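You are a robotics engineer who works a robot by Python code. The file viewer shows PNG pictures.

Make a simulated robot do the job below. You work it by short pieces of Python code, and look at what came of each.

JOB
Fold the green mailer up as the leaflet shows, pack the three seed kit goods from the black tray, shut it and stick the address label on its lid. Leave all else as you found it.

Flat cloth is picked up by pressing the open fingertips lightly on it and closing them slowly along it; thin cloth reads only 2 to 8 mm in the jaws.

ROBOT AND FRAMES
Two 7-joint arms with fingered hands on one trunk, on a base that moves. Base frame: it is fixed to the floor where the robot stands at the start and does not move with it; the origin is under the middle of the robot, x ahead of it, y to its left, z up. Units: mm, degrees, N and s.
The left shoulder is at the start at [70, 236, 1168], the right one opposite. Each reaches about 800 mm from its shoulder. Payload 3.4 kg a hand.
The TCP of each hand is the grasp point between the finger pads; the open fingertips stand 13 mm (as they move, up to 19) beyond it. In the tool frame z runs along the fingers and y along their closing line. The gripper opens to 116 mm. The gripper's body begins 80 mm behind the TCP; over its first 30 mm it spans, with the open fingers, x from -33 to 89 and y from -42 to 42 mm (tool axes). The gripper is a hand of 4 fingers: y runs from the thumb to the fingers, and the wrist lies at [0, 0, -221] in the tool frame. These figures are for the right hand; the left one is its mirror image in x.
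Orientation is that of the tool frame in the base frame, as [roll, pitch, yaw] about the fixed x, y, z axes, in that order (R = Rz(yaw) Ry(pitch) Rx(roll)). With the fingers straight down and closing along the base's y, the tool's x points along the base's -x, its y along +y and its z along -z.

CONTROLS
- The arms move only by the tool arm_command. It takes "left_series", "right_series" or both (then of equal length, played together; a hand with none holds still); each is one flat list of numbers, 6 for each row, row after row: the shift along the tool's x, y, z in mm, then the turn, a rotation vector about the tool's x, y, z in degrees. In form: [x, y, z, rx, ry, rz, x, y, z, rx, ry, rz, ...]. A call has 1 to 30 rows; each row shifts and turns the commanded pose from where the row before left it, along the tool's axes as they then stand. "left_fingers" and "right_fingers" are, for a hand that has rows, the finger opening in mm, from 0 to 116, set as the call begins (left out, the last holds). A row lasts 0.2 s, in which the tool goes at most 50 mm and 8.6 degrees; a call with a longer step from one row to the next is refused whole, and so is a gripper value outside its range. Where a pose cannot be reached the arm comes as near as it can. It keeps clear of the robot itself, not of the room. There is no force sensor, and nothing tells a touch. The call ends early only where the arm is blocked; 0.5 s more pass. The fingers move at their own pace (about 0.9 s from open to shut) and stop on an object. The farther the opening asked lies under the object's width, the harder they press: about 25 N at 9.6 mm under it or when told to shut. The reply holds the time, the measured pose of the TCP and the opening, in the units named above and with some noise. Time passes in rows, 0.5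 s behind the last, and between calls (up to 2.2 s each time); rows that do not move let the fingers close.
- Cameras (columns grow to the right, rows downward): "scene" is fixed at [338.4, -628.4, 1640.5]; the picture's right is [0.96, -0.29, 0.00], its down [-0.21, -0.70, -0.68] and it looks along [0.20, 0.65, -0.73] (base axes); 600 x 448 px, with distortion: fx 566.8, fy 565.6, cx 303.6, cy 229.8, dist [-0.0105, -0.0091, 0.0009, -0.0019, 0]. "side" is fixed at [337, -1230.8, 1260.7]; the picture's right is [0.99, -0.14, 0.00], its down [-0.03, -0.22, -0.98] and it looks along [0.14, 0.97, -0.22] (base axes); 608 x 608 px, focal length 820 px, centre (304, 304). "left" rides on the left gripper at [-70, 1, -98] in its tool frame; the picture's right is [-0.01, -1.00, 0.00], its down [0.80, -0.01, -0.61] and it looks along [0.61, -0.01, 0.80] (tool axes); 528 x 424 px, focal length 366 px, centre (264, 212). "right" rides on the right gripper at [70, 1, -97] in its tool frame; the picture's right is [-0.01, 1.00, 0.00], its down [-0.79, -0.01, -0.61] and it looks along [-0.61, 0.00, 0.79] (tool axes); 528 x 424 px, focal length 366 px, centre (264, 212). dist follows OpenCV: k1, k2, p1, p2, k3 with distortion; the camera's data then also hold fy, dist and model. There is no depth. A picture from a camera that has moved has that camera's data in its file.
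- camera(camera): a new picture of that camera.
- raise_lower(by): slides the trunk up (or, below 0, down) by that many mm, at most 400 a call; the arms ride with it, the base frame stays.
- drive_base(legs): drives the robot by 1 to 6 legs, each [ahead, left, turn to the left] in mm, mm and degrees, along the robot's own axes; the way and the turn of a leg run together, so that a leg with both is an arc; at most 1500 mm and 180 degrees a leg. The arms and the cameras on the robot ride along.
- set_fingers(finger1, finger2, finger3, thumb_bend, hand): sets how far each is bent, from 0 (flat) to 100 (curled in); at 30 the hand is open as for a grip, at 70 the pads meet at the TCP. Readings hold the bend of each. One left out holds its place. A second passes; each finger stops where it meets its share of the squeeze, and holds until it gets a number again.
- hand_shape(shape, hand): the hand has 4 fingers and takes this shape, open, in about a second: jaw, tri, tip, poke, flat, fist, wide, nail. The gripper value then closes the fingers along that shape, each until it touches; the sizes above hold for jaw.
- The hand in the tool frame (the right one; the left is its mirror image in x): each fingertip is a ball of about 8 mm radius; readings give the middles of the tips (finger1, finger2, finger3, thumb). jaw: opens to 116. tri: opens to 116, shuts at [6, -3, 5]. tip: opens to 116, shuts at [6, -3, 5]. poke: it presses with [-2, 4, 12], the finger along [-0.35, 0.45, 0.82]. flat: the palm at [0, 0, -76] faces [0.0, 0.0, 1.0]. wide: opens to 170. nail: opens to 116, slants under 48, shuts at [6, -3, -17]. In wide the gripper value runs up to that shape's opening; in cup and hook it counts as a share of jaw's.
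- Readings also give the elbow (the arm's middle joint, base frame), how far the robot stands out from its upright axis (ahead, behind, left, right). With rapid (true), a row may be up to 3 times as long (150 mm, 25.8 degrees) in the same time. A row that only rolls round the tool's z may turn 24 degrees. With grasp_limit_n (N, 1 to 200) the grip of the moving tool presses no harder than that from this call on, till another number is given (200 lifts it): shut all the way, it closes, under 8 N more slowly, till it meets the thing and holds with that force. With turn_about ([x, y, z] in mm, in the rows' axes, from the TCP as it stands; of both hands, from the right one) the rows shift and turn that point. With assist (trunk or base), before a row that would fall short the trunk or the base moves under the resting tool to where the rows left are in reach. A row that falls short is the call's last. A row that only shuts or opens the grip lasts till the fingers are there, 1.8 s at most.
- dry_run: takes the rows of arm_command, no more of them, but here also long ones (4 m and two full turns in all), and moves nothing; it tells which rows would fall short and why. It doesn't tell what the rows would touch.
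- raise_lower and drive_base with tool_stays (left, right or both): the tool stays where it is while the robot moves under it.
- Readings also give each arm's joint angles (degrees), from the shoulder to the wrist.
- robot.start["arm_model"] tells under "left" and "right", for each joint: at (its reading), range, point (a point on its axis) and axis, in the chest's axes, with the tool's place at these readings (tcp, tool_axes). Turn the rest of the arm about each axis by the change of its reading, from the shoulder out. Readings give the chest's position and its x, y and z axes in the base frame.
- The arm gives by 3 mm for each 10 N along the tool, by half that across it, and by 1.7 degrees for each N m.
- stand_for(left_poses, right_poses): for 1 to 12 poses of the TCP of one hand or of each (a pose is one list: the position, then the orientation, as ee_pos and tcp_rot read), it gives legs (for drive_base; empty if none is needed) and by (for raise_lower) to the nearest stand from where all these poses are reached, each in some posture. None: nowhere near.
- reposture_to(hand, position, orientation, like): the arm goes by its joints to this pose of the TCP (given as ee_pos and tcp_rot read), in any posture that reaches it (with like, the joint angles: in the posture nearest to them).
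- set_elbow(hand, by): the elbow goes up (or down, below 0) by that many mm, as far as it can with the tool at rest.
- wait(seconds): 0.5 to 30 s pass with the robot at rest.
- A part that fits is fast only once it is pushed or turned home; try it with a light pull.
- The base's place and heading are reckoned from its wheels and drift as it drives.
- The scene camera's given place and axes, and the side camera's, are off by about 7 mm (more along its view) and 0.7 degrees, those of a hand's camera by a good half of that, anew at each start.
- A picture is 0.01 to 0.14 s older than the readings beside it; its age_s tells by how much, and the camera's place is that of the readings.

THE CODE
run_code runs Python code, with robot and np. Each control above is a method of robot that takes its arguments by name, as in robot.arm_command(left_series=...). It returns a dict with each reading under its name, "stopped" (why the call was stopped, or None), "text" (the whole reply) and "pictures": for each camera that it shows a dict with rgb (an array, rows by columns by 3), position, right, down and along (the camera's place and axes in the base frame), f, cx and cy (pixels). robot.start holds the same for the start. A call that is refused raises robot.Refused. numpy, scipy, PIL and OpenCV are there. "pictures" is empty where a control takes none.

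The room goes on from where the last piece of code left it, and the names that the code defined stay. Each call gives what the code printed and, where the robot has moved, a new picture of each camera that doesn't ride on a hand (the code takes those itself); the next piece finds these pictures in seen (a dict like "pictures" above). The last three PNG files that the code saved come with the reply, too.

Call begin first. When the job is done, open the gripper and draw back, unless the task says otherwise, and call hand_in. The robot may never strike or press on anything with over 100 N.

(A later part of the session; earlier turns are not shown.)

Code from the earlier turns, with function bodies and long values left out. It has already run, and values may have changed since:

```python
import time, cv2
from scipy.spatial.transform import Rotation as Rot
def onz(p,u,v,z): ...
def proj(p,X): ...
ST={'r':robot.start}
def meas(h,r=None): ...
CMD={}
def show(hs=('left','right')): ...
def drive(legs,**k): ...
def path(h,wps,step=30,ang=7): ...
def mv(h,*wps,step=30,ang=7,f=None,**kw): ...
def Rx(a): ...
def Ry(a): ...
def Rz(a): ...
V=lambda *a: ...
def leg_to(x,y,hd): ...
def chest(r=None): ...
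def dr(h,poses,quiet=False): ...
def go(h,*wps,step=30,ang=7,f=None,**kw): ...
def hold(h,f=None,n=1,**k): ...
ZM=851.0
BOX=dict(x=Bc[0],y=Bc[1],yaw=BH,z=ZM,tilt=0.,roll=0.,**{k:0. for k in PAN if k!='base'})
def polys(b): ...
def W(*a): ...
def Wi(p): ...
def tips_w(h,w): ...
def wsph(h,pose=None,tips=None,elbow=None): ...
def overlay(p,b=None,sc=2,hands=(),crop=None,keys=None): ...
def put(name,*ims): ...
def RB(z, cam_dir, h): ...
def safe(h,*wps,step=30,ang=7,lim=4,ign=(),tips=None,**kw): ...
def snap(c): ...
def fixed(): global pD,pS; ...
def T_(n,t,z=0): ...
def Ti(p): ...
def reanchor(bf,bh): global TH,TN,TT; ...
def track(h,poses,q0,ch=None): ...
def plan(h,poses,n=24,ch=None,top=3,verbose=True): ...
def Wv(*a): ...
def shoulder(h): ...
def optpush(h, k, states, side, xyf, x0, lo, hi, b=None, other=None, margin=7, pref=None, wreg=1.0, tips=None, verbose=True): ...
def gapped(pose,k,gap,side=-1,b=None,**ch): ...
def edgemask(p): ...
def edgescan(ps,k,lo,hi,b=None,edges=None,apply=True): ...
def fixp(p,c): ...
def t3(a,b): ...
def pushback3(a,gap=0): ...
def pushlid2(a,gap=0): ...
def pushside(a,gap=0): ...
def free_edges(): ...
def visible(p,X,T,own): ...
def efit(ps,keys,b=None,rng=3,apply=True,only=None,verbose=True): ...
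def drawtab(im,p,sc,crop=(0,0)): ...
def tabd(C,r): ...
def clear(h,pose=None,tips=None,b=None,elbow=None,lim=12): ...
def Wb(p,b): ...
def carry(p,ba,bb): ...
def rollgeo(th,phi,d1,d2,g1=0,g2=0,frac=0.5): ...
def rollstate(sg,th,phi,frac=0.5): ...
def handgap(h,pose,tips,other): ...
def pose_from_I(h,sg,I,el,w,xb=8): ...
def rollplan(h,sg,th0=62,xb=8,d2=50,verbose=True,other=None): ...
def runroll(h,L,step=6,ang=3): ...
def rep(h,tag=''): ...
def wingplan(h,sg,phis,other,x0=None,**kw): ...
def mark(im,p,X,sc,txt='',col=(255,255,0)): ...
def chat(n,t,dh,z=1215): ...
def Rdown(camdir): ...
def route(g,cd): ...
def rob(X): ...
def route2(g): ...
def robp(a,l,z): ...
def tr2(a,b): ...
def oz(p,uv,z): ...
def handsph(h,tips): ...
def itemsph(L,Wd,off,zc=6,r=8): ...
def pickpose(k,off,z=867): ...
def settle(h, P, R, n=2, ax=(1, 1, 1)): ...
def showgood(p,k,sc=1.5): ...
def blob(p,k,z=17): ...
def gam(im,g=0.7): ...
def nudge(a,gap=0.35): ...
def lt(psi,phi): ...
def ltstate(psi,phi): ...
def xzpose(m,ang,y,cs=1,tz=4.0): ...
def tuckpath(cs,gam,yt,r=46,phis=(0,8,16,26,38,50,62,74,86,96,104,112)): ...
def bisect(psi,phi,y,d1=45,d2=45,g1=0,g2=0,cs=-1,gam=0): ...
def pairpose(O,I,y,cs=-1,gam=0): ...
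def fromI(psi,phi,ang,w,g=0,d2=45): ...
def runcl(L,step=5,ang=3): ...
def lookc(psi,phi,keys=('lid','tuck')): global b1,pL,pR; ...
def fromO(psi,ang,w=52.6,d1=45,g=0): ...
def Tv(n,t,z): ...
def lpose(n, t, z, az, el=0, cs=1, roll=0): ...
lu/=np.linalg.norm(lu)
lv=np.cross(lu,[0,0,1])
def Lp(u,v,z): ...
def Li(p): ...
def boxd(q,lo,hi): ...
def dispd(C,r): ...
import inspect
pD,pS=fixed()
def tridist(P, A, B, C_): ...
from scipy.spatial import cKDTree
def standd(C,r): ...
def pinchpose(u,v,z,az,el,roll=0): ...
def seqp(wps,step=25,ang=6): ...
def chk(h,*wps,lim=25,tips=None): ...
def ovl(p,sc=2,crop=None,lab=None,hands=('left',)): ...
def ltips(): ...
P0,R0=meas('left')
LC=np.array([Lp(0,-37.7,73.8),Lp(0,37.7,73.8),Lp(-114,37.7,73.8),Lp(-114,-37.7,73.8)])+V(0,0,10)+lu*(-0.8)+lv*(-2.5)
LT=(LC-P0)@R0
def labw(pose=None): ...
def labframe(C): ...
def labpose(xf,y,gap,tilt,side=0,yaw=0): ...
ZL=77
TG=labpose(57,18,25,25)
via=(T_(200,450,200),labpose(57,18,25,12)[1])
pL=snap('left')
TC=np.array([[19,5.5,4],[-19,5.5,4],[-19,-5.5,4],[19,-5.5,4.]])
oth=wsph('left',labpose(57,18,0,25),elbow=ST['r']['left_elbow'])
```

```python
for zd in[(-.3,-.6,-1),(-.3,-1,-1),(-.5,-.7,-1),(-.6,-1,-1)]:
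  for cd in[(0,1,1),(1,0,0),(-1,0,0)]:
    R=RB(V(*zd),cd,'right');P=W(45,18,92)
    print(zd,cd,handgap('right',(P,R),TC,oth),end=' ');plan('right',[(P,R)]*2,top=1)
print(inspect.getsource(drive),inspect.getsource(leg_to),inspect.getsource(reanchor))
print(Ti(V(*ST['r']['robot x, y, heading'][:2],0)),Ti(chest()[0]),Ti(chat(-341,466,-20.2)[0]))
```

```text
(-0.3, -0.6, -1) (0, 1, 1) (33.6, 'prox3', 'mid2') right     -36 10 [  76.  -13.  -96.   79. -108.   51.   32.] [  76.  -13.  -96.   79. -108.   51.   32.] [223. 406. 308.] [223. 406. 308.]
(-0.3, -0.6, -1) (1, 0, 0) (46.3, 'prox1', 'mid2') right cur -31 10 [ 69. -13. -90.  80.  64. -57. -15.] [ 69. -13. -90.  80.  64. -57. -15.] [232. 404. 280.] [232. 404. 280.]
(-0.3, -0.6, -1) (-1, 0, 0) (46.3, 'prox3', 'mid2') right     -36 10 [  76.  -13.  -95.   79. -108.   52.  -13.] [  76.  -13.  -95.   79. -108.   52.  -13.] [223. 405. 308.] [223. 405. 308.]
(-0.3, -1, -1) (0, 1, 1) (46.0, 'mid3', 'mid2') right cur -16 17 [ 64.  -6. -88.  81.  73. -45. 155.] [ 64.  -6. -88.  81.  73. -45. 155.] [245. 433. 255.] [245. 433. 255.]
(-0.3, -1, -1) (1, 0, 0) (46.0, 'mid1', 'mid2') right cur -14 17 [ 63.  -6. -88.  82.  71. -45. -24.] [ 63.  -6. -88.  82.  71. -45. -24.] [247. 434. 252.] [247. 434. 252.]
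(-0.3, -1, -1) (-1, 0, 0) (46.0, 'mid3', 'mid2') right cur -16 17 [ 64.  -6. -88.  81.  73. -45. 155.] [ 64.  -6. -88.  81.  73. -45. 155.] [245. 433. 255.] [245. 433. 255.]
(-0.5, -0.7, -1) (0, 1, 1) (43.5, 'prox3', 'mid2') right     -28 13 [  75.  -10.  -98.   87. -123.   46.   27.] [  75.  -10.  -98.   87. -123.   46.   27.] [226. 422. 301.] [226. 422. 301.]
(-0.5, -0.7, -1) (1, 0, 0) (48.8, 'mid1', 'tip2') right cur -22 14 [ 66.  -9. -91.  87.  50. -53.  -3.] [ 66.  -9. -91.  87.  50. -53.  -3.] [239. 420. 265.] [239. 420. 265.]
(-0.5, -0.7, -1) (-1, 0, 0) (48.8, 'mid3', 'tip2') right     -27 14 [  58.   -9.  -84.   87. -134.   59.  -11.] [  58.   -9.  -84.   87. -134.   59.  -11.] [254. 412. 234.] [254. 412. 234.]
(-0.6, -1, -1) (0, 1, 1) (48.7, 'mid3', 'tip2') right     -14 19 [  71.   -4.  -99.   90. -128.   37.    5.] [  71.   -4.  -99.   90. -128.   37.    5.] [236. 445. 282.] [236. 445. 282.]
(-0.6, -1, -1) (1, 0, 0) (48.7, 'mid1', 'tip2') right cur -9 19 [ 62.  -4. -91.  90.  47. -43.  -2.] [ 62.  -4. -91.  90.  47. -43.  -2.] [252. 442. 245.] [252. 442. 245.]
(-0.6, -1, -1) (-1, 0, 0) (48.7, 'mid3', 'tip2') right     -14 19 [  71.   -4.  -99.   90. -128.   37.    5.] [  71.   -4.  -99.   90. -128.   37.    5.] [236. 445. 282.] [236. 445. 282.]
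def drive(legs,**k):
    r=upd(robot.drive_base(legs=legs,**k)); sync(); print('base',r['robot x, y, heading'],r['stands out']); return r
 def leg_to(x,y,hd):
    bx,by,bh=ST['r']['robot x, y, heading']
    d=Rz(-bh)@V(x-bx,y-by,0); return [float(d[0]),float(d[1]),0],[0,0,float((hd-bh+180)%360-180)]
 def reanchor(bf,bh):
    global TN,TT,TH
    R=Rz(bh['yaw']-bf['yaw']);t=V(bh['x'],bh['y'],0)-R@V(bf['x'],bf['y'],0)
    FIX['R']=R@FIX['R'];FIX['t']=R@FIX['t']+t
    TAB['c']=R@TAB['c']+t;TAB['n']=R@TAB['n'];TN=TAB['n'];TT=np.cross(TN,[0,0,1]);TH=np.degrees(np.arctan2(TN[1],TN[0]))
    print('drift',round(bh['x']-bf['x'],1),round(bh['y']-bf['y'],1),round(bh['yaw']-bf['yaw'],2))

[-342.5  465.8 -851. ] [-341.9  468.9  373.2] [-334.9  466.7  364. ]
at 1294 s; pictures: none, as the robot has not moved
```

```python
def rpose(x,y,z,zd=(-.35,-1,-.9),rl=0):
    R=RB(V(*zd),(0,-1,1),'right')@Rz(rl);return (W(x,y,z)-R@V(-19,0,4),R)
lab0=labw(labpose(56,18,0,25));o_,F_=labframe(lab0)
gl=np.array([o_+F_[:,0]*a+F_[:,1]*b for a in np.linspace(0,114,39) for b in np.linspace(-37.7,37.7,26)])
for zd in[(-.35,-1,-.9),(-.6,-1,-1),(-.6,-1,-1.3),(-.35,-1,-1.3)]:
  for rl in(0,-15,15):
    ps=rpose(50,30,ZL+13,zd,rl);C,r,N=wsph('right',ps,TC)
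    d=np.linalg.norm(C[:,None]-gl[None],axis=2).min(1)-r;Cb=np.array([Wi(c) for c in C]);db=boxd(Cb,(-75,-112,0),(75,112,80))-r
    nt=np.array([n[:3] in('pro','pal','pod','cam') for n in N])
    print(zd,rl,'lab',[(N[i],round(d[i],1)) for i in np.argsort(d)[:2]],'rest',round(d[nt].min(),1),'box',round(db[nt].min(),1),handgap('right',ps,TC,oth),end=' ')
    wp=[rpose(100,200,200,zd,rl),ps];pp=path('right',wp);mg,Q,E=track('right',pp,ST['r']['right_joint angles']);print(round(mg),Q[-1].round(),dr('right',pp,quiet=True))
```

```text
(-0.35, -1, -0.9) 0 lab [('tip1', np.float64(-0.0)), ('mid1', np.float64(2.3))] rest 19.4 box 25.3 (47.9, 'prox0', 'mid2') 20 [ 69.  -3. -93.  88.  71. -38.  74.] True
(-0.35, -1, -0.9) -15 lab [('tip1', np.float64(1.1)), ('tip2', np.float64(1.7))] rest 24.6 box 19.2 (54.3, 'prox1', 'tip2') 21 [ 68.  -2. -93.  89.  69. -39.  60.] True
(-0.35, -1, -0.9) 15 lab [('tip1', np.float64(-1.0)), ('mid1', np.float64(0.7))] rest 16.7 box 25.0 (42.7, 'mid0', 'mid2') 20 [ 70.  -3. -94.  87.  73. -37.  88.] True
(-0.6, -1, -1) 0 lab [('tip1', np.float64(0.6)), ('tip2', np.float64(2.0))] rest 25.7 box 25.0 (53.1, 'mid0', 'mid2') 20 [ 66.  -3. -93.  93.  49. -43.  92.] True
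(-0.6, -1, -1) -15 lab [('tip2', np.float64(1.1)), ('tip1', np.float64(1.6))] rest 30.5 box 19.8 (59.9, 'prox0', 'mid2') 20 [ 65.  -3. -93.  94.  47. -44.  77.] True
(-0.6, -1, -1) 15 lab [('tip1', np.float64(-0.3)), ('mid1', np.float64(2.0))] rest 22.8 box 28.8 (47.6, 'mid0', 'mid2') 20 [ 67.  -3. -93.  92.  51. -43. 106.] True
(-0.6, -1, -1.3) 0 lab [('tip1', np.float64(0.4)), ('tip2', np.float64(2.2))] rest 26.0 box 28.0 (47.1, 'prox0', 'mid2') 15 [ 70.  -8. -93.  89.  57. -50.  89.] True
(-0.6, -1, -1.3) -15 lab [('tip1', np.float64(1.3)), ('tip2', np.float64(1.5))] rest 30.8 box 23.2 (53.1, 'prox0', 'mid2') 15 [ 69.  -8. -93.  90.  55. -51.  75.] True
(-0.6, -1, -1.3) 15 lab [('tip1', np.float64(-0.4)), ('mid1', np.float64(2.3))] rest 23.2 box 32.3 (43.0, 'mid0', 'mid2') 15 [ 71.  -8. -93.  88.  58. -49. 103.] True
(-0.35, -1, -1.3) 0 lab [('tip1', np.float64(-0.2)), ('mid1', np.float64(2.4))] rest 20.8 box 29.9 (40.0, 'prox0', 'mid2') 14 [ 72.  -9. -92.  82.  74. -50.  75.] True
(-0.35, -1, -1.3) -15 lab [('tip1', np.float64(0.7)), ('tip2', np.float64(2.0))] rest 26.1 box 24.6 (47.2, 'prox0', 'mid2') 14 [ 72.  -9. -92.  83.  72. -50.  61.] True
(-0.35, -1, -1.3) 15 lab [('tip1', np.float64(-1.0)), ('mid1', np.float64(1.4))] rest 18.0 box 30.2 (36.2, 'prox0', 'mid2') 13 [ 73. -10. -92.  81.  75. -49.  88.] True
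at 1294 s; pictures: scene, side
```

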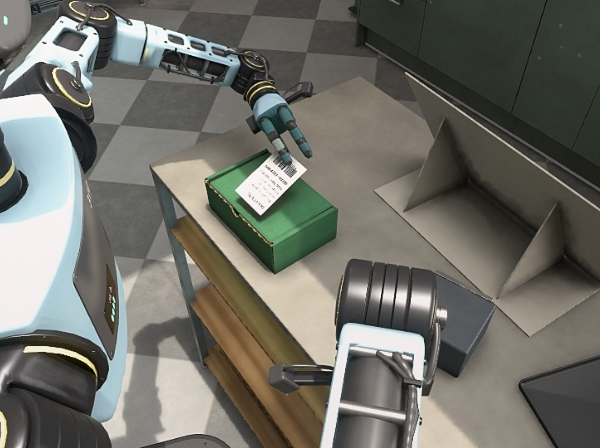

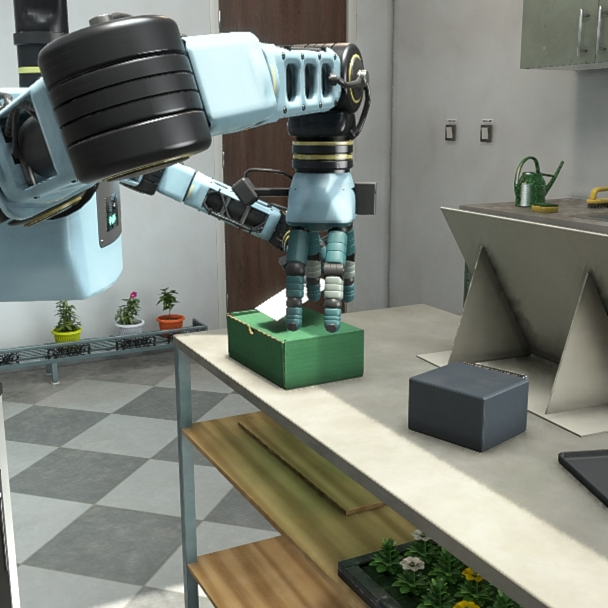

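```python
ZD=(-.6,-1,-1);RL=-10
wp=[rpose(100,230,210,ZD,RL),rpose(75,95,150,ZD,RL)]
hold('right',70,1)
chk('right',*wp,lim=30)
safe('right',*wp,lim=15);show()
pR=snap('right');pL=snap('left');fixed()
put('a.png',overlay(pR,None,2,keys=('lid',)));put('b.png',ovl(pR,lab=labw()));put('c.png',ovl(pL,lab=labw()))
```

```text
margin 22.4 n 45 {}
left pos [ 545.9  104.7 1005.7] rot [-103.9   24.1 -179. ] err [-2.7 -2.   0.4] ang 0.4 w 0.0 J [  32.   84.  -57.   86.  -11.   74. -137.] elb [ 241.  316. 1182.]
right pos [ 443.9    4.1 1017.4] rot [148.9 -40.4 120.3] err [0.4 1.1 1.5] ang 0.3 w 70.6 J [  92.   10. -102.  113.   57.  -35.   99.] elb [ 425. -457. 1226.]
at 1299 s; pictures: scene, side, a.png, b.png, c.png
```

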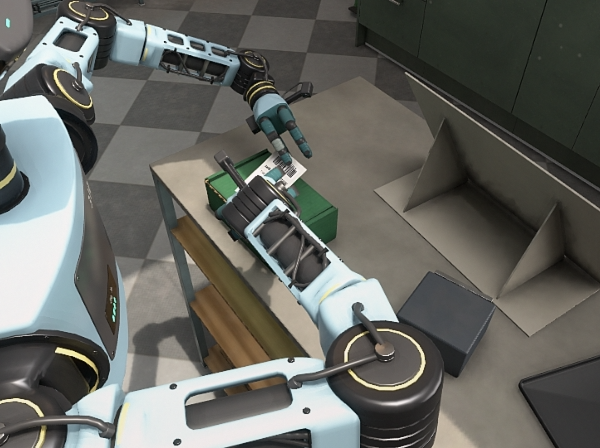

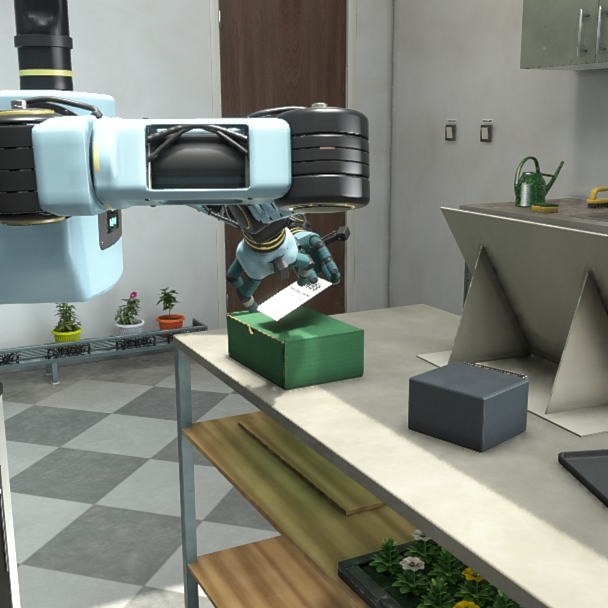

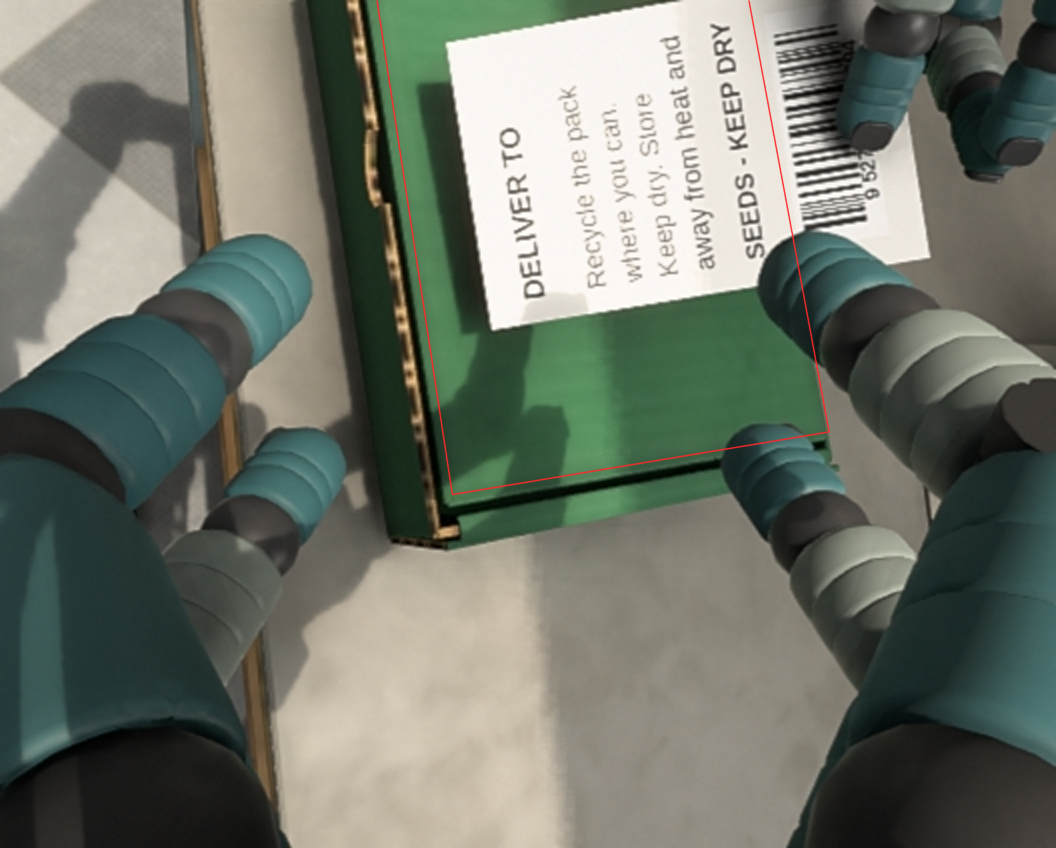

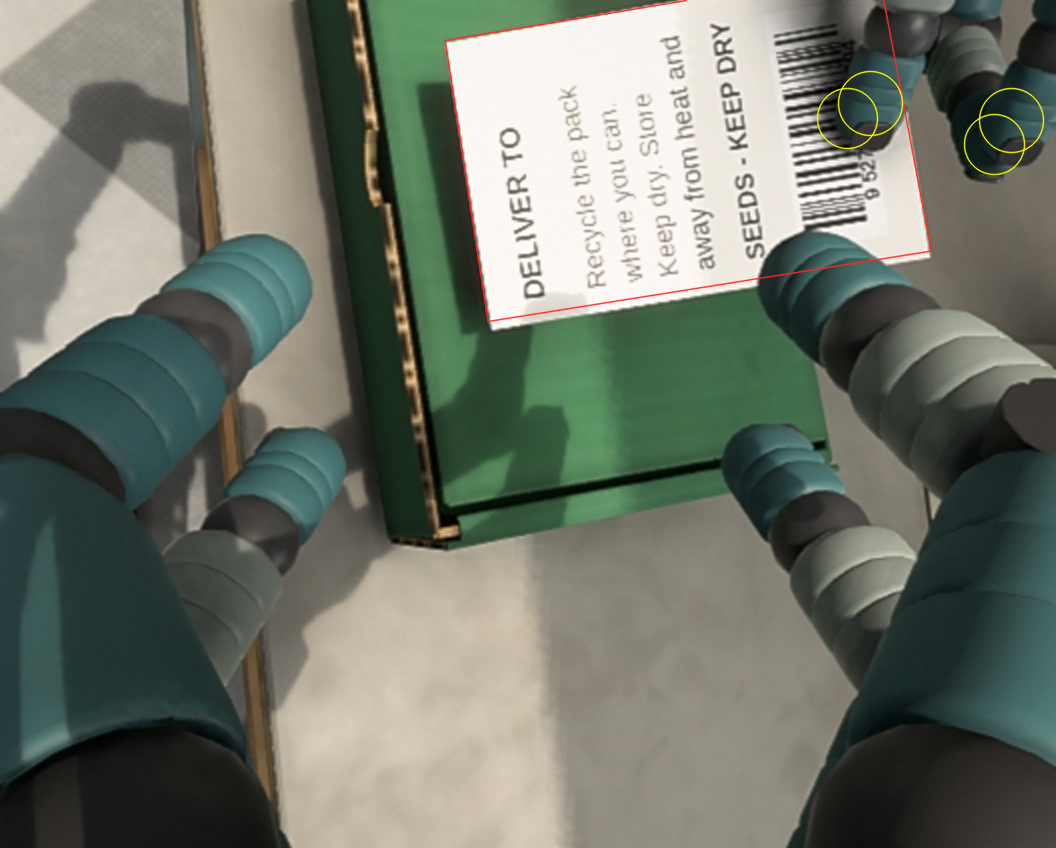

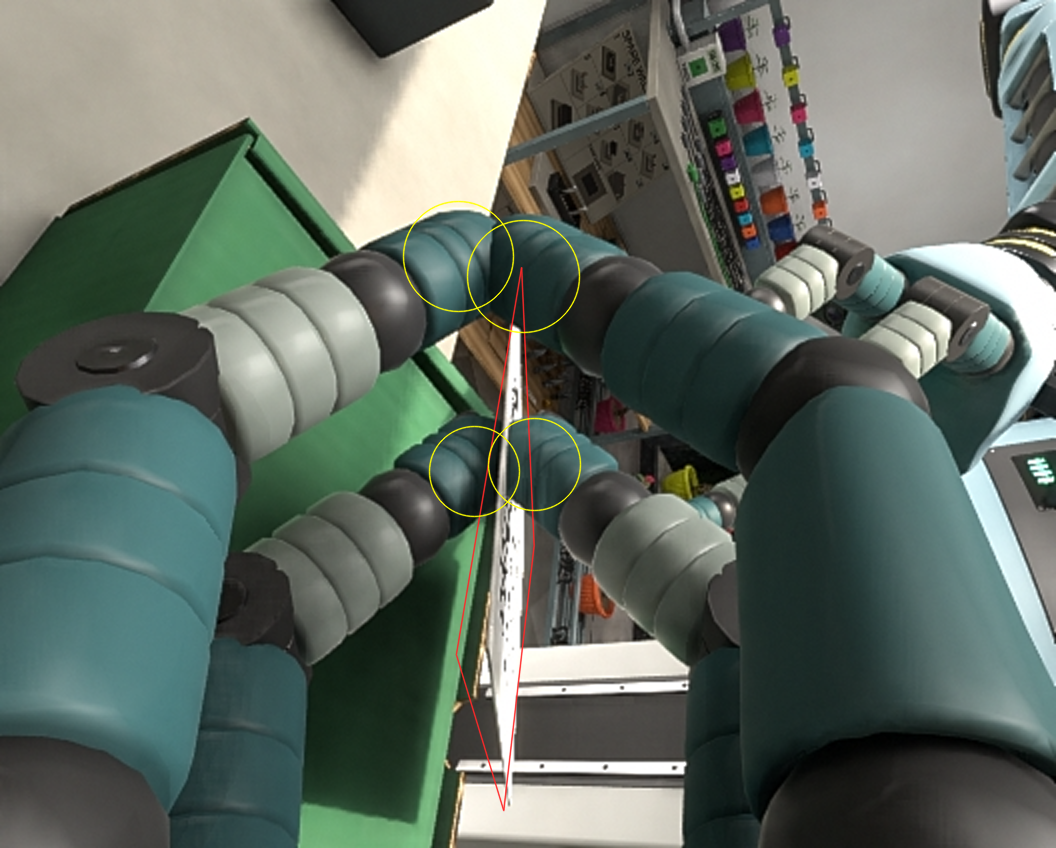

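```python
from scipy.optimize import least_squares
def labfit(obs,C0,Lw=(114.3,76.2)):
    o,F=labframe(C0);loc=np.array([[Lw[0],-Lw[1]/2,0],[Lw[0],Lw[1]/2,0],[0,Lw[1]/2,0],[0,-Lw[1]/2,0]])
    c=np.array([102,0,0.])
    def cs(x): return (loc-c)@(F@Rot.from_rotvec(x[3:]/60).as_matrix()).T+o+F@c+x[:3]
    def res(x):
        C=cs(x);return np.r_[np.concatenate([(proj(p,C[k:k+1])[0]-(np.array(uv)/2-.25)) for p,k,uv in obs]),x[:3]*0.3,x[3:]*0.05]
    s=least_squares(res,np.zeros(6));print('res',s.fun[:-6].round(1),'x',s.x.round(1));return cs(s.x)
Cw=labfit([(pR,3,(446,42)),(pR,2,(492,331)),(pR,1,(930,257)),(pL,0,(489,658)),(pL,3,(511,803)),(pL,2,(524,545))],labw())
print(np.array([Wi(p) for p in Cw]).round(1))
P0,R0=meas('left');LT=(Cw-P0)@R0;print(LT.round(1))
for tilt in(25,27):
    ps=labpose(56,18,0,tilt);C,r,N=wsph('left',ps);Cb=np.array([Wi(c) for c in C])
    d=boxd(Cb,(-75,-112,0),(75,112,80))-r;o_=np.argsort(d)[:2];print(tilt,[(N[i],round(d[i],1),Cb[i].round().tolist()) for i in o_])
for uv in[(443,505),(822,440)]: print(Wi(onz(pR,uv[0]/2,uv[1]/2,ZM+78)).round(1))
```

```text
res [-1.8 -0.6 -0.7 -0.3  0.5 -1.1 -0.2 -0.9 -0.1  1.6 -0.7 -3. ] x [-0.4 -0.8  1.1  4.3  1.3 -0.5]
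[[-42.  -20.1 154.3]
 [-44.7  55.8 149.2]
 [ 57.9  56.2  98.9]
 [ 60.7 -19.8 104. ]]
[[ 17.8   1.2 -36.2]
 [ -3.3  -1.4  37. ]
 [106.4  -3.   68.7]
 [127.6  -0.4  -4.5]]
25 [('prox1', np.float64(2.4), [-62.0, -21.0, 92.0]), ('prox1', np.float64(4.6), [-63.0, -28.0, 95.0])]
27 [('prox1', np.float64(6.5), [-62.0, -21.0, 97.0]), ('prox1', np.float64(8.7), [-62.0, -28.0, 99.0])]
[71.5 99.7 78. ]
[-69.   99.8  78. ]
at 1299 s; pictures: none, as the robot has not moved
```

```python
TG=labpose(58,18,6,27,side=1)
print([Wi(p).round(1).tolist() for p in labw(TG)])
chk('left',TG,lim=15)
go('left',TG,step=5,ang=1.5);settle('left',*TG);print(np.array([Wi(p) for p in labw()]).round(1))
def look():
    global pR,pL
    pR=snap('right');pL=snap('left');fixed()
    put('a.png',ovl(pR,lab=labw()));put('b.png',ovl(pL,lab=labw()));put('c.png',overlay(pD,False,6,crop=(215,250,375,370)))
look()
```

```text
[[-43.5, -20.1, 135.5], [-44.1, 56.1, 134.3], [57.7, 56.1, 82.4], [58.3, -20.1, 83.6]]
margin 31.3 n 2 {'lid': (14.0, 'prox1-', 1)}
[[-44.  -20.6 135.9]
 [-44.5  55.6 134.1]
 [ 57.5  55.2  82.6]
 [ 58.1 -21.   84.3]]
at 1302 s; pictures: scene, side, a.png, b.png, c.png
```

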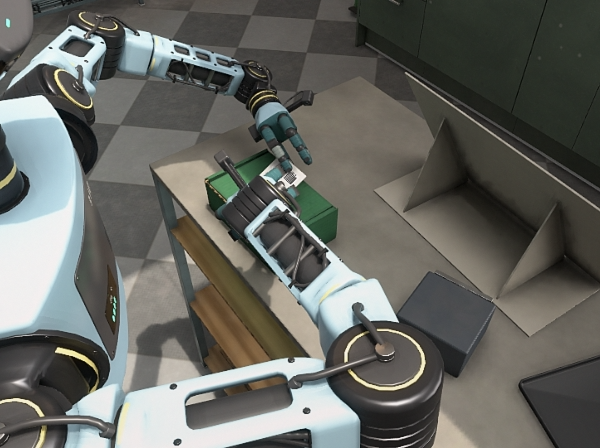

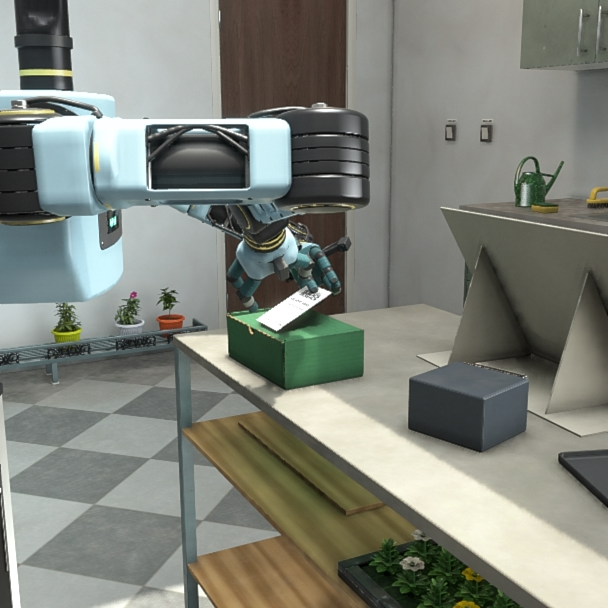

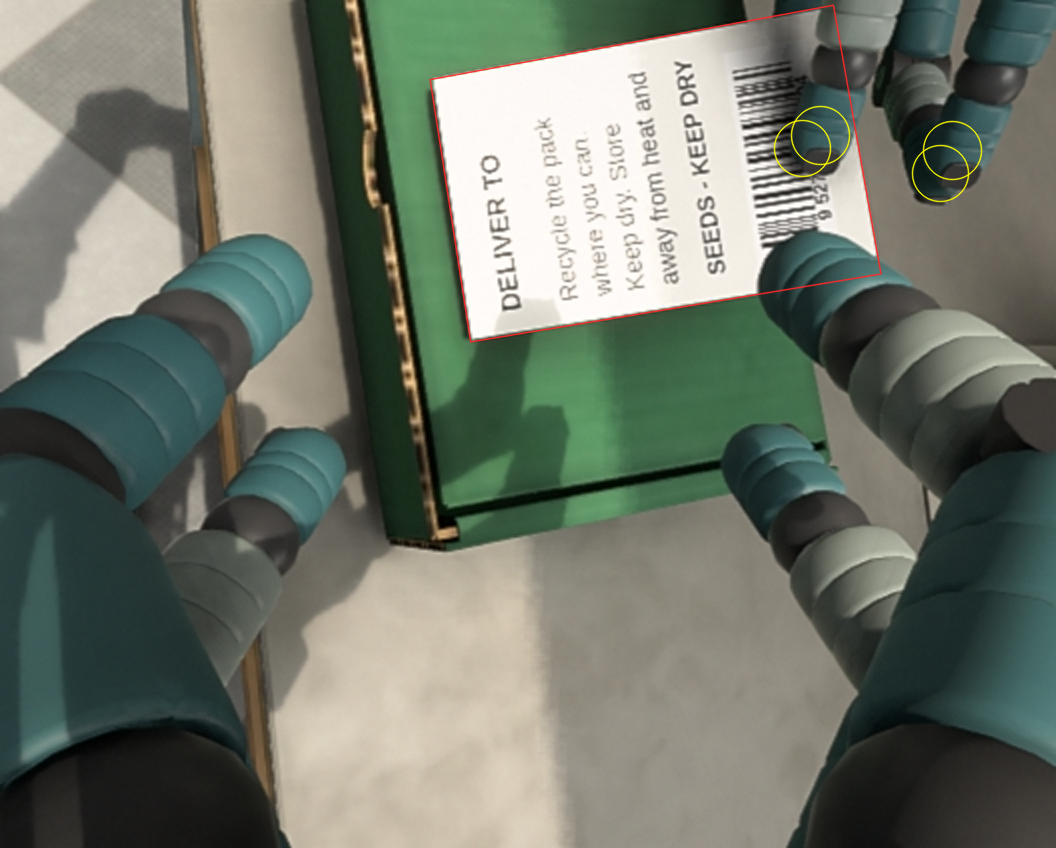

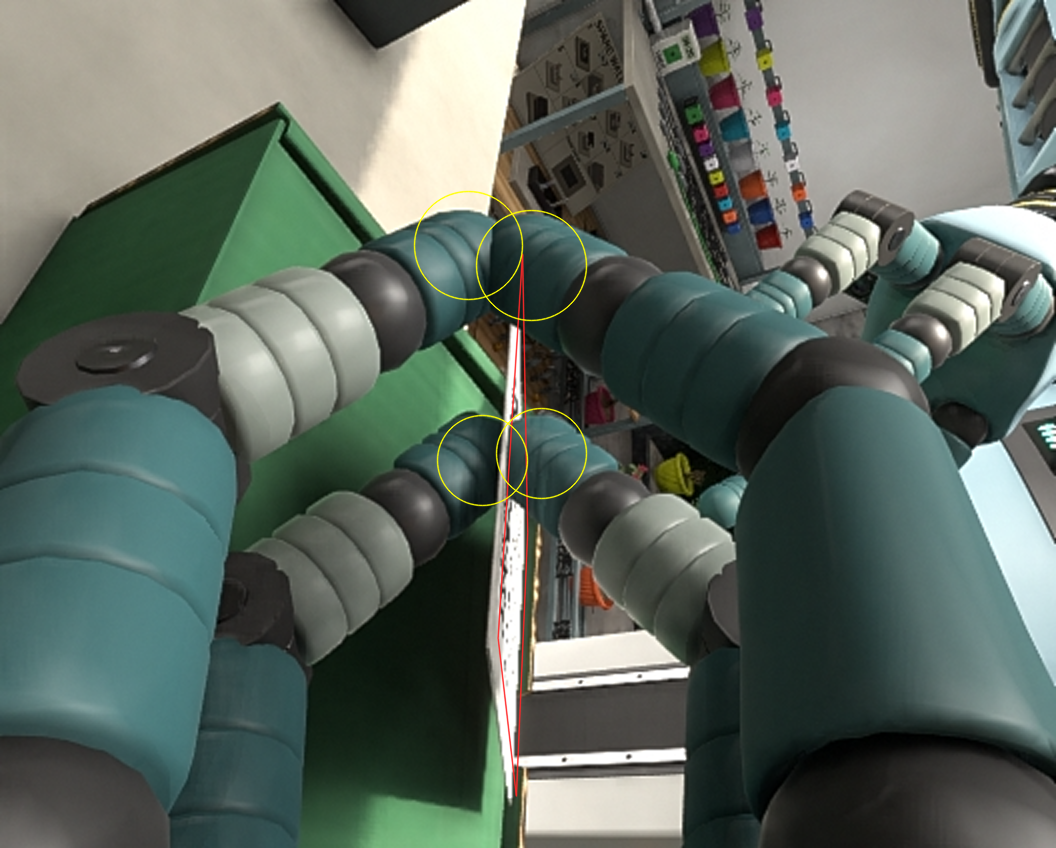

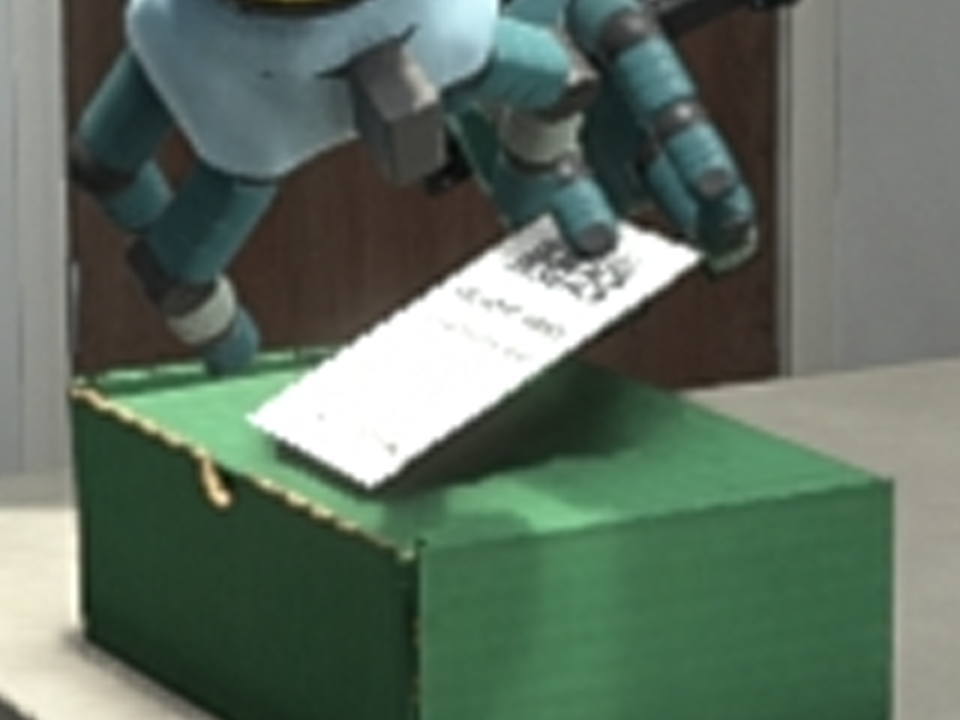

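```python
TG=labpose(58,18,2,27,side=0)
go('left',TG,step=2,ang=1);settle('left',*TG);print(np.array([Wi(p) for p in labw()]).round(1))
pL=snap('left');i1=overlay(pL,False,2,crop=(130,150,400,424))
hold('left',5,3);rep('left')
LW=labw()
pR=snap('right');pL=snap('left');fixed()
put('a.png',ovl(pR,lab=LW));put('b.png',i1,overlay(pL,False,2,crop=(130,150,400,424)));put('c.png',overlay(pD,False,6,crop=(215,250,375,370)))
```

```text
[[-44.8 -20.8 130.9]
 [-44.8  55.4 130.1]
 [ 57.2  54.8  78.4]
 [ 57.2 -21.4  79.2]]
 w 5.0 pos [-50.6  19.4 133.2] err [ 1.3  1.4 -1.2] tips y [29.2, 18.5, 19.4, 30.6] z [132.1, 114.8, 133.7, 149.7]
at 1305 s; pictures: scene, side, a.png, b.png, c.png
```

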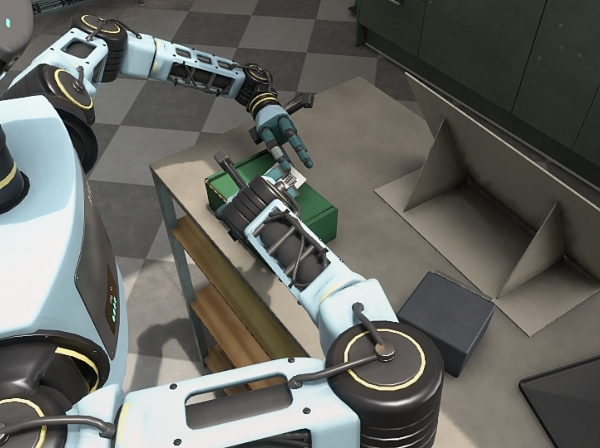

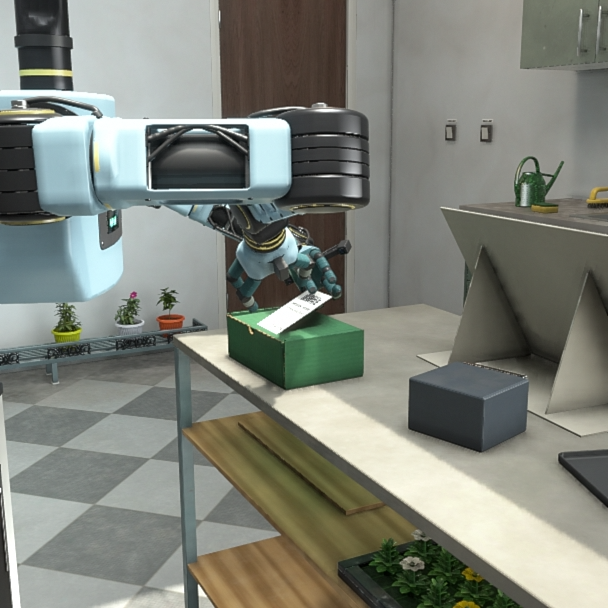

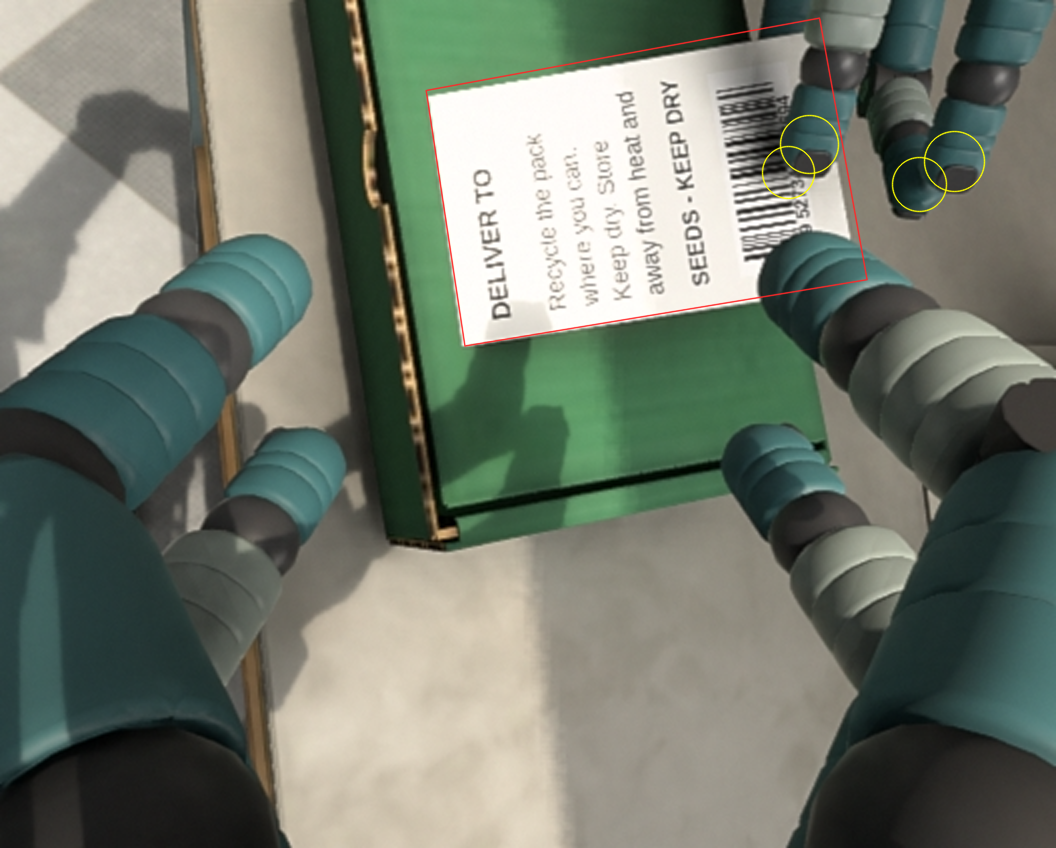

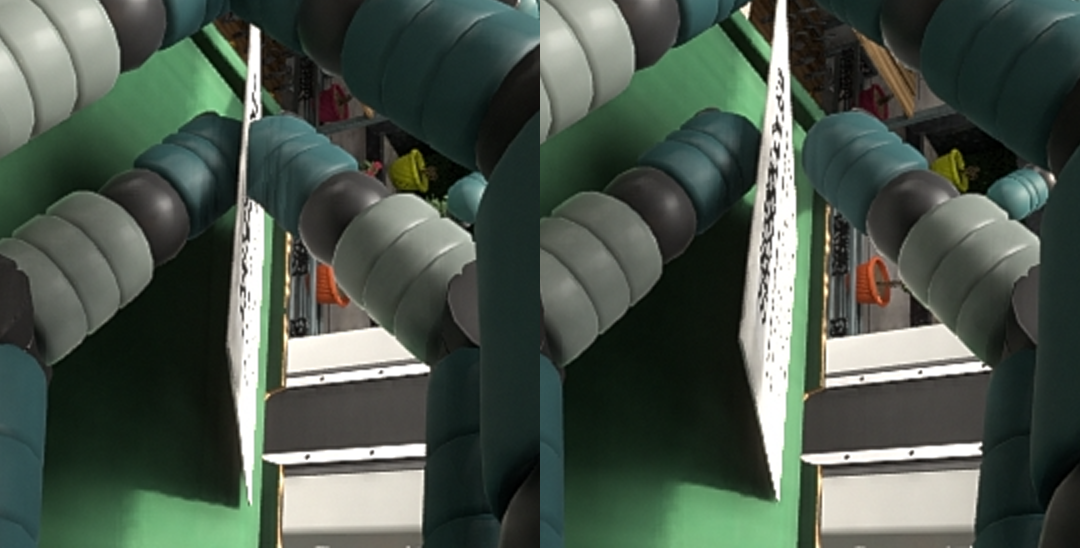

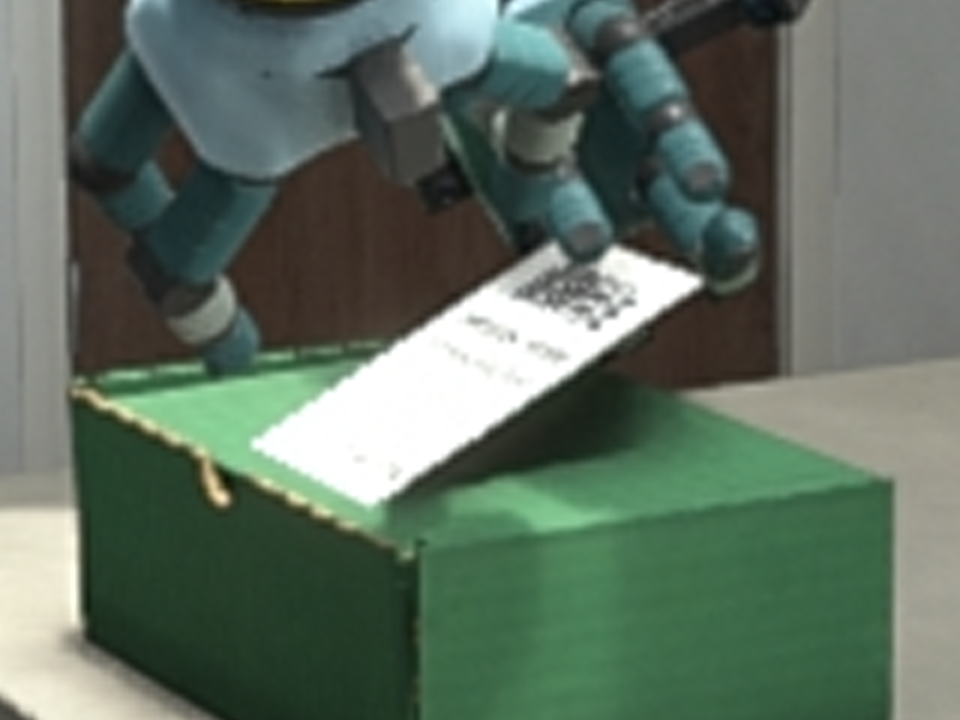

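```python
def frontedge(p,uvs,z=77.5): return [Wi(onz(p,u/2-.25,v/2-.25,ZM+z)).round(1).tolist() for u,v in uvs]
def labcorners(p,sc=4):
    g=p['rgb'].astype(int);m=((g.min(2)>170)).astype(np.uint8)
    q=proj(p,np.array([W(45,18,82)]))[0].astype(int);n,l=cv2.connectedComponents(m)
    win=l[q[1]-6:q[1]+6,q[0]-6:q[0]+6];k=np.bincount(win[win>0]).argmax();ys,xs=np.nonzero(l==k)
    B_=np.array([Wi(onz(p,x,y,ZM+77.5)) for x,y in zip(xs[::3],ys[::3])])
    return B_[(B_[:,0]-B_[:,1]).argmax()].round(1),B_[(B_[:,0]+B_[:,1]).argmax()].round(1)
print(labcorners(pR))
mv('left',(CMD['left'][0]+Wv(-5,0,0),None),step=2.5);rep('left')
pR=snap('right');pL=snap('left');print(labcorners(pR))
put('a.png',ovl(pR,lab=LW));put('b.png',overlay(pL,False,2))
```

```text
(array([ 56.6, -19.7,  77.5]), array([57.4, 54.9, 77.5]))
 w 5.0 pos [-55.1  18.6 135. ] err [1.9 0.6 0.6] tips y [28.4, 16.8, 17.2, 29.8] z [133.8, 117.4, 135.5, 151.4]
(array([ 55.9, -19.7,  77.5]), array([57.3, 54.9, 77.5]))
at 1306 s; pictures: scene, side, a.png, b.png
```

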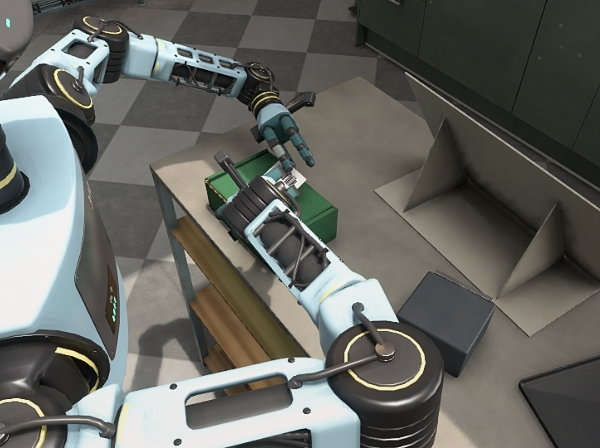

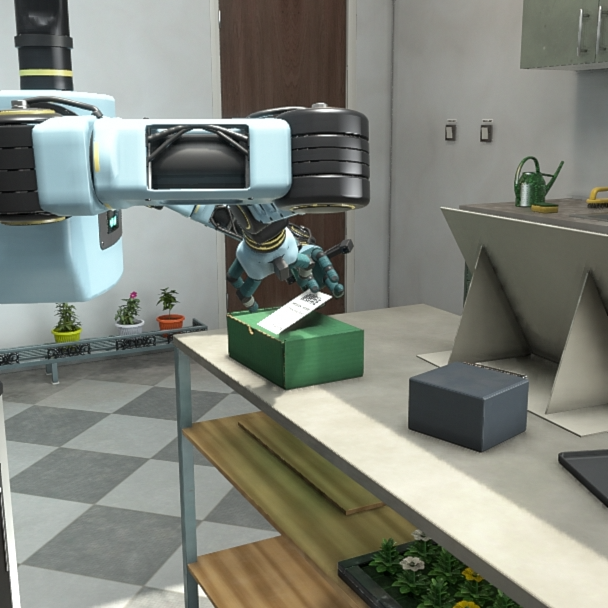

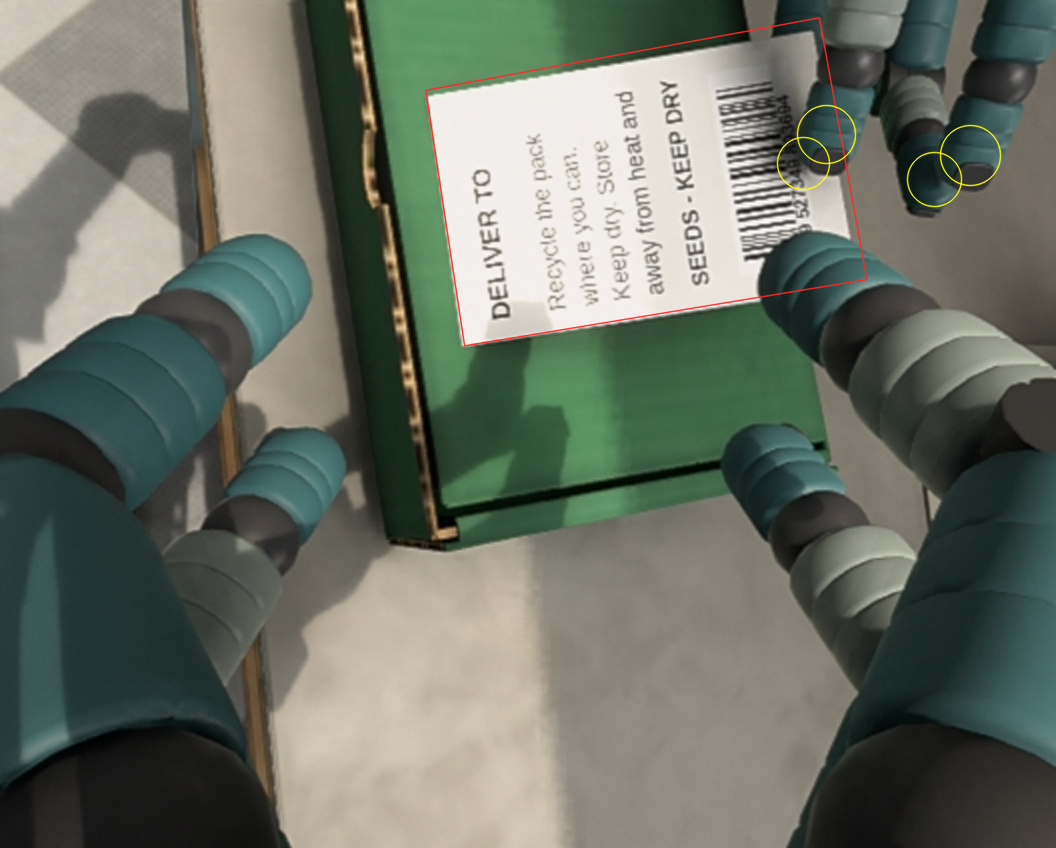

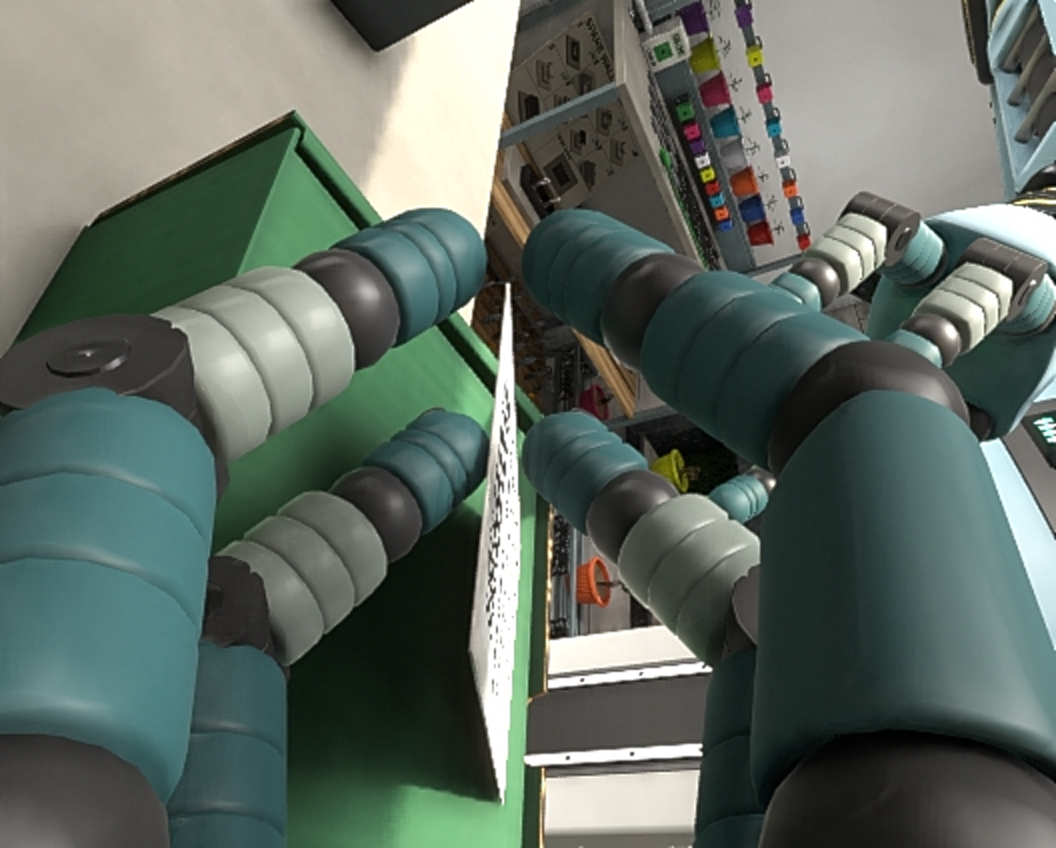

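```python
Pc,Rc=CMD['left'];Pm,Rm=meas('left')
tl=np.array(ST['r']['left_fingertips'][1]);tipB=Wi(Pm+Rm@tl);print('tip',tipB.round(1),np.array(ST['r']['left_fingertips']))
dxz=V(57-tipB[0],tipB[2]-77.5);rr=np.linalg.norm(dxz);th=np.degrees(np.arctan2(dxz[1],dxz[0])+np.arcsin(8.3/rr));print('r',rr,'theta',th)
RBx=Rz(BOX['yaw'])
def lowpose(theta,pitch,roll,w,a=106.5,y=18):
    t=np.radians(theta);c=V(57-a*np.cos(t)-8.3*np.sin(t),y,77.5+a*np.sin(t)-8.3*np.cos(t))
    R=RBx@Rx(-pitch)@Ry(roll)@RBx.T@Rc
    return (W(c)-R@np.array(tips_w('left',w))[1],R)
def lowchk(theta,pitch,roll,w,**k):
    ps=lowpose(theta,pitch,roll,w,**k);C,r,N=wsph('left',ps,tips_w('left',w));Cb=np.array([Wi(c) for c in C])
    db=boxd(Cb,(-75,-112,0),(75,112,80))-r;t=np.radians(theta)
    g=np.array([[57-a*np.cos(t),b,77.5+a*np.sin(t)] for a in np.linspace(0,114.3,58) for b in np.linspace(-20,56,39)])
    dl=cKDTree(g).query(Cb)[0]-r;m=np.array([n not in('tip1','mid1') for n in N]);m1=np.array([n=='mid1' for n in N])
    i=db.argmin();j=np.where(m)[0][dl[m].argmin()]
    return ps,(N[i],round(float(db[i]),1)),(N[j],round(float(dl[j]),1)),round(float(dl[m1].min()),1)
for pitch in(15,22,30):
  for roll in(0,10,20):
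    ps,a,b,c=lowchk(11,pitch,roll,16)
    mg,Q,E=track('left',path('left',[ps],15,4),ST['r']['left_joint angles']);print(pitch,roll,a,b,c,round(mg),Q[-1].round())
```

```text
tip [-42.4  16.8 117.4] [[-18.9   9.6   5. ]
 [ 19.    9.8   4.2]
 [ 19.3 -10.7   3.8]
 [-18.7 -10.5   5.6]]
r 107.09519232117862 theta 26.320518294942172
15 0 ('prox1', -5.7) ('prox1', 12.9) 1.3 32 [  51.   80.  -75.   83.  -22.   71. -132.]
15 10 ('prox1', -1.8) ('tip2', 11.1) 0.9 31 [  40.   82.  -63.   88.  -25.   68. -139.]
15 20 ('tip1', 1.7) ('tip2', 8.3) 0.4 27 [  20.   84.  -42.   92.  -29.   64. -145.]
22 0 ('prox1', -0.3) ('prox1', 9.9) 0.7 32 [  58.   81.  -80.   87.  -29.   68. -124.]
22 10 ('tip1', 1.7) ('tip2', 10.0) 0.2 31 [  51.   83.  -72.   91.  -33.   65. -130.]
22 20 ('tip1', 1.7) ('tip2', 7.4) -0.9 31 [  41.   86.  -61.   95.  -35.   62. -138.]
30 0 ('tip1', 1.7) ('prox1', 7.6) -0.9 33 [  63.   81.  -81.   90.  -39.   67. -114.]
30 10 ('tip1', 1.7) ('tip2', 8.4) -1.8 32 [  60.   83.  -77.   95.  -42.   65. -120.]
30 20 ('tip1', 1.7) ('tip2', 6.0) -2.5 31 [  54.   85.  -70.   99.  -46.   62. -127.]
at 1306 s; pictures: none, as the robot has not moved
```

```python
for k in[(26,7,0,5),(23,7,0,16),(20,13,4,16),(17,17,8,16),(12.5,22,12,16)]: print(k,lowchk(*k,a=105.5)[1:])
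ps=lowpose(26,7,0,5,a=105.5);go('left',ps,step=3,ang=1.5);settle('left',*ps)
hold('left',16,2);rep('left')
ps=lowpose(20,13,4,16,a=105.5);go('left',ps,step=3,ang=1.5);settle('left',*ps);rep('left')
pR=snap('right');pL=snap('left');fixed();print(labcorners(pR))
put('a.png',ovl(pR,lab=LW));put('b.png',overlay(pL,False,2));put('c.png',overlay(pD,False,6,crop=(215,250,375,370)))
```

```text
(26, 7, 0, 5) (('prox1', 13.0), ('tip2', 4.5), 2.9)
(23, 7, 0, 16) (('prox1', 9.5), ('tip2', 15.3), 2.6)
(20, 13, 4, 16) (('prox1', 10.4), ('tip2', 14.1), 1.8)
(17, 17, 8, 16) (('prox1', 9.7), ('prox1', 12.2), 1.1)
(12.5, 22, 12, 16) (('tip1', 4.2), ('prox1', 9.8), 0.1)
Traceback (most recent call last):
  File "code234", line 2, in <module>
    ps=lowpose(26,7,0,5,a=105.5);go('left',ps,step=3,ang=1.5);settle('left',*ps)
                                 ~~^^^^^^^^^^^^^^^^^^^^^^^^^^
  File "code25", line 12, in go
    return play(**{h:ps,h[0]+'f':f},**kw)
  File "code11", line 16, in play
    bad=[h for h,ps,f in act if np.linalg.norm(meas(h)[0]-CMD[h][0])>tol]
                                               ~~~~^^^
  File "code4", line 7, in meas
    r=r or ST['r']; return np.array(r[h+'_ee_pos'],float),Rm(r[h+'_tcp_rot'])
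                                                          ~~^^^^^^^^^^^^^^^^^
TypeError: 'numpy.ndarray' object is not callable
at 1307 s; pictures: scene, side
```

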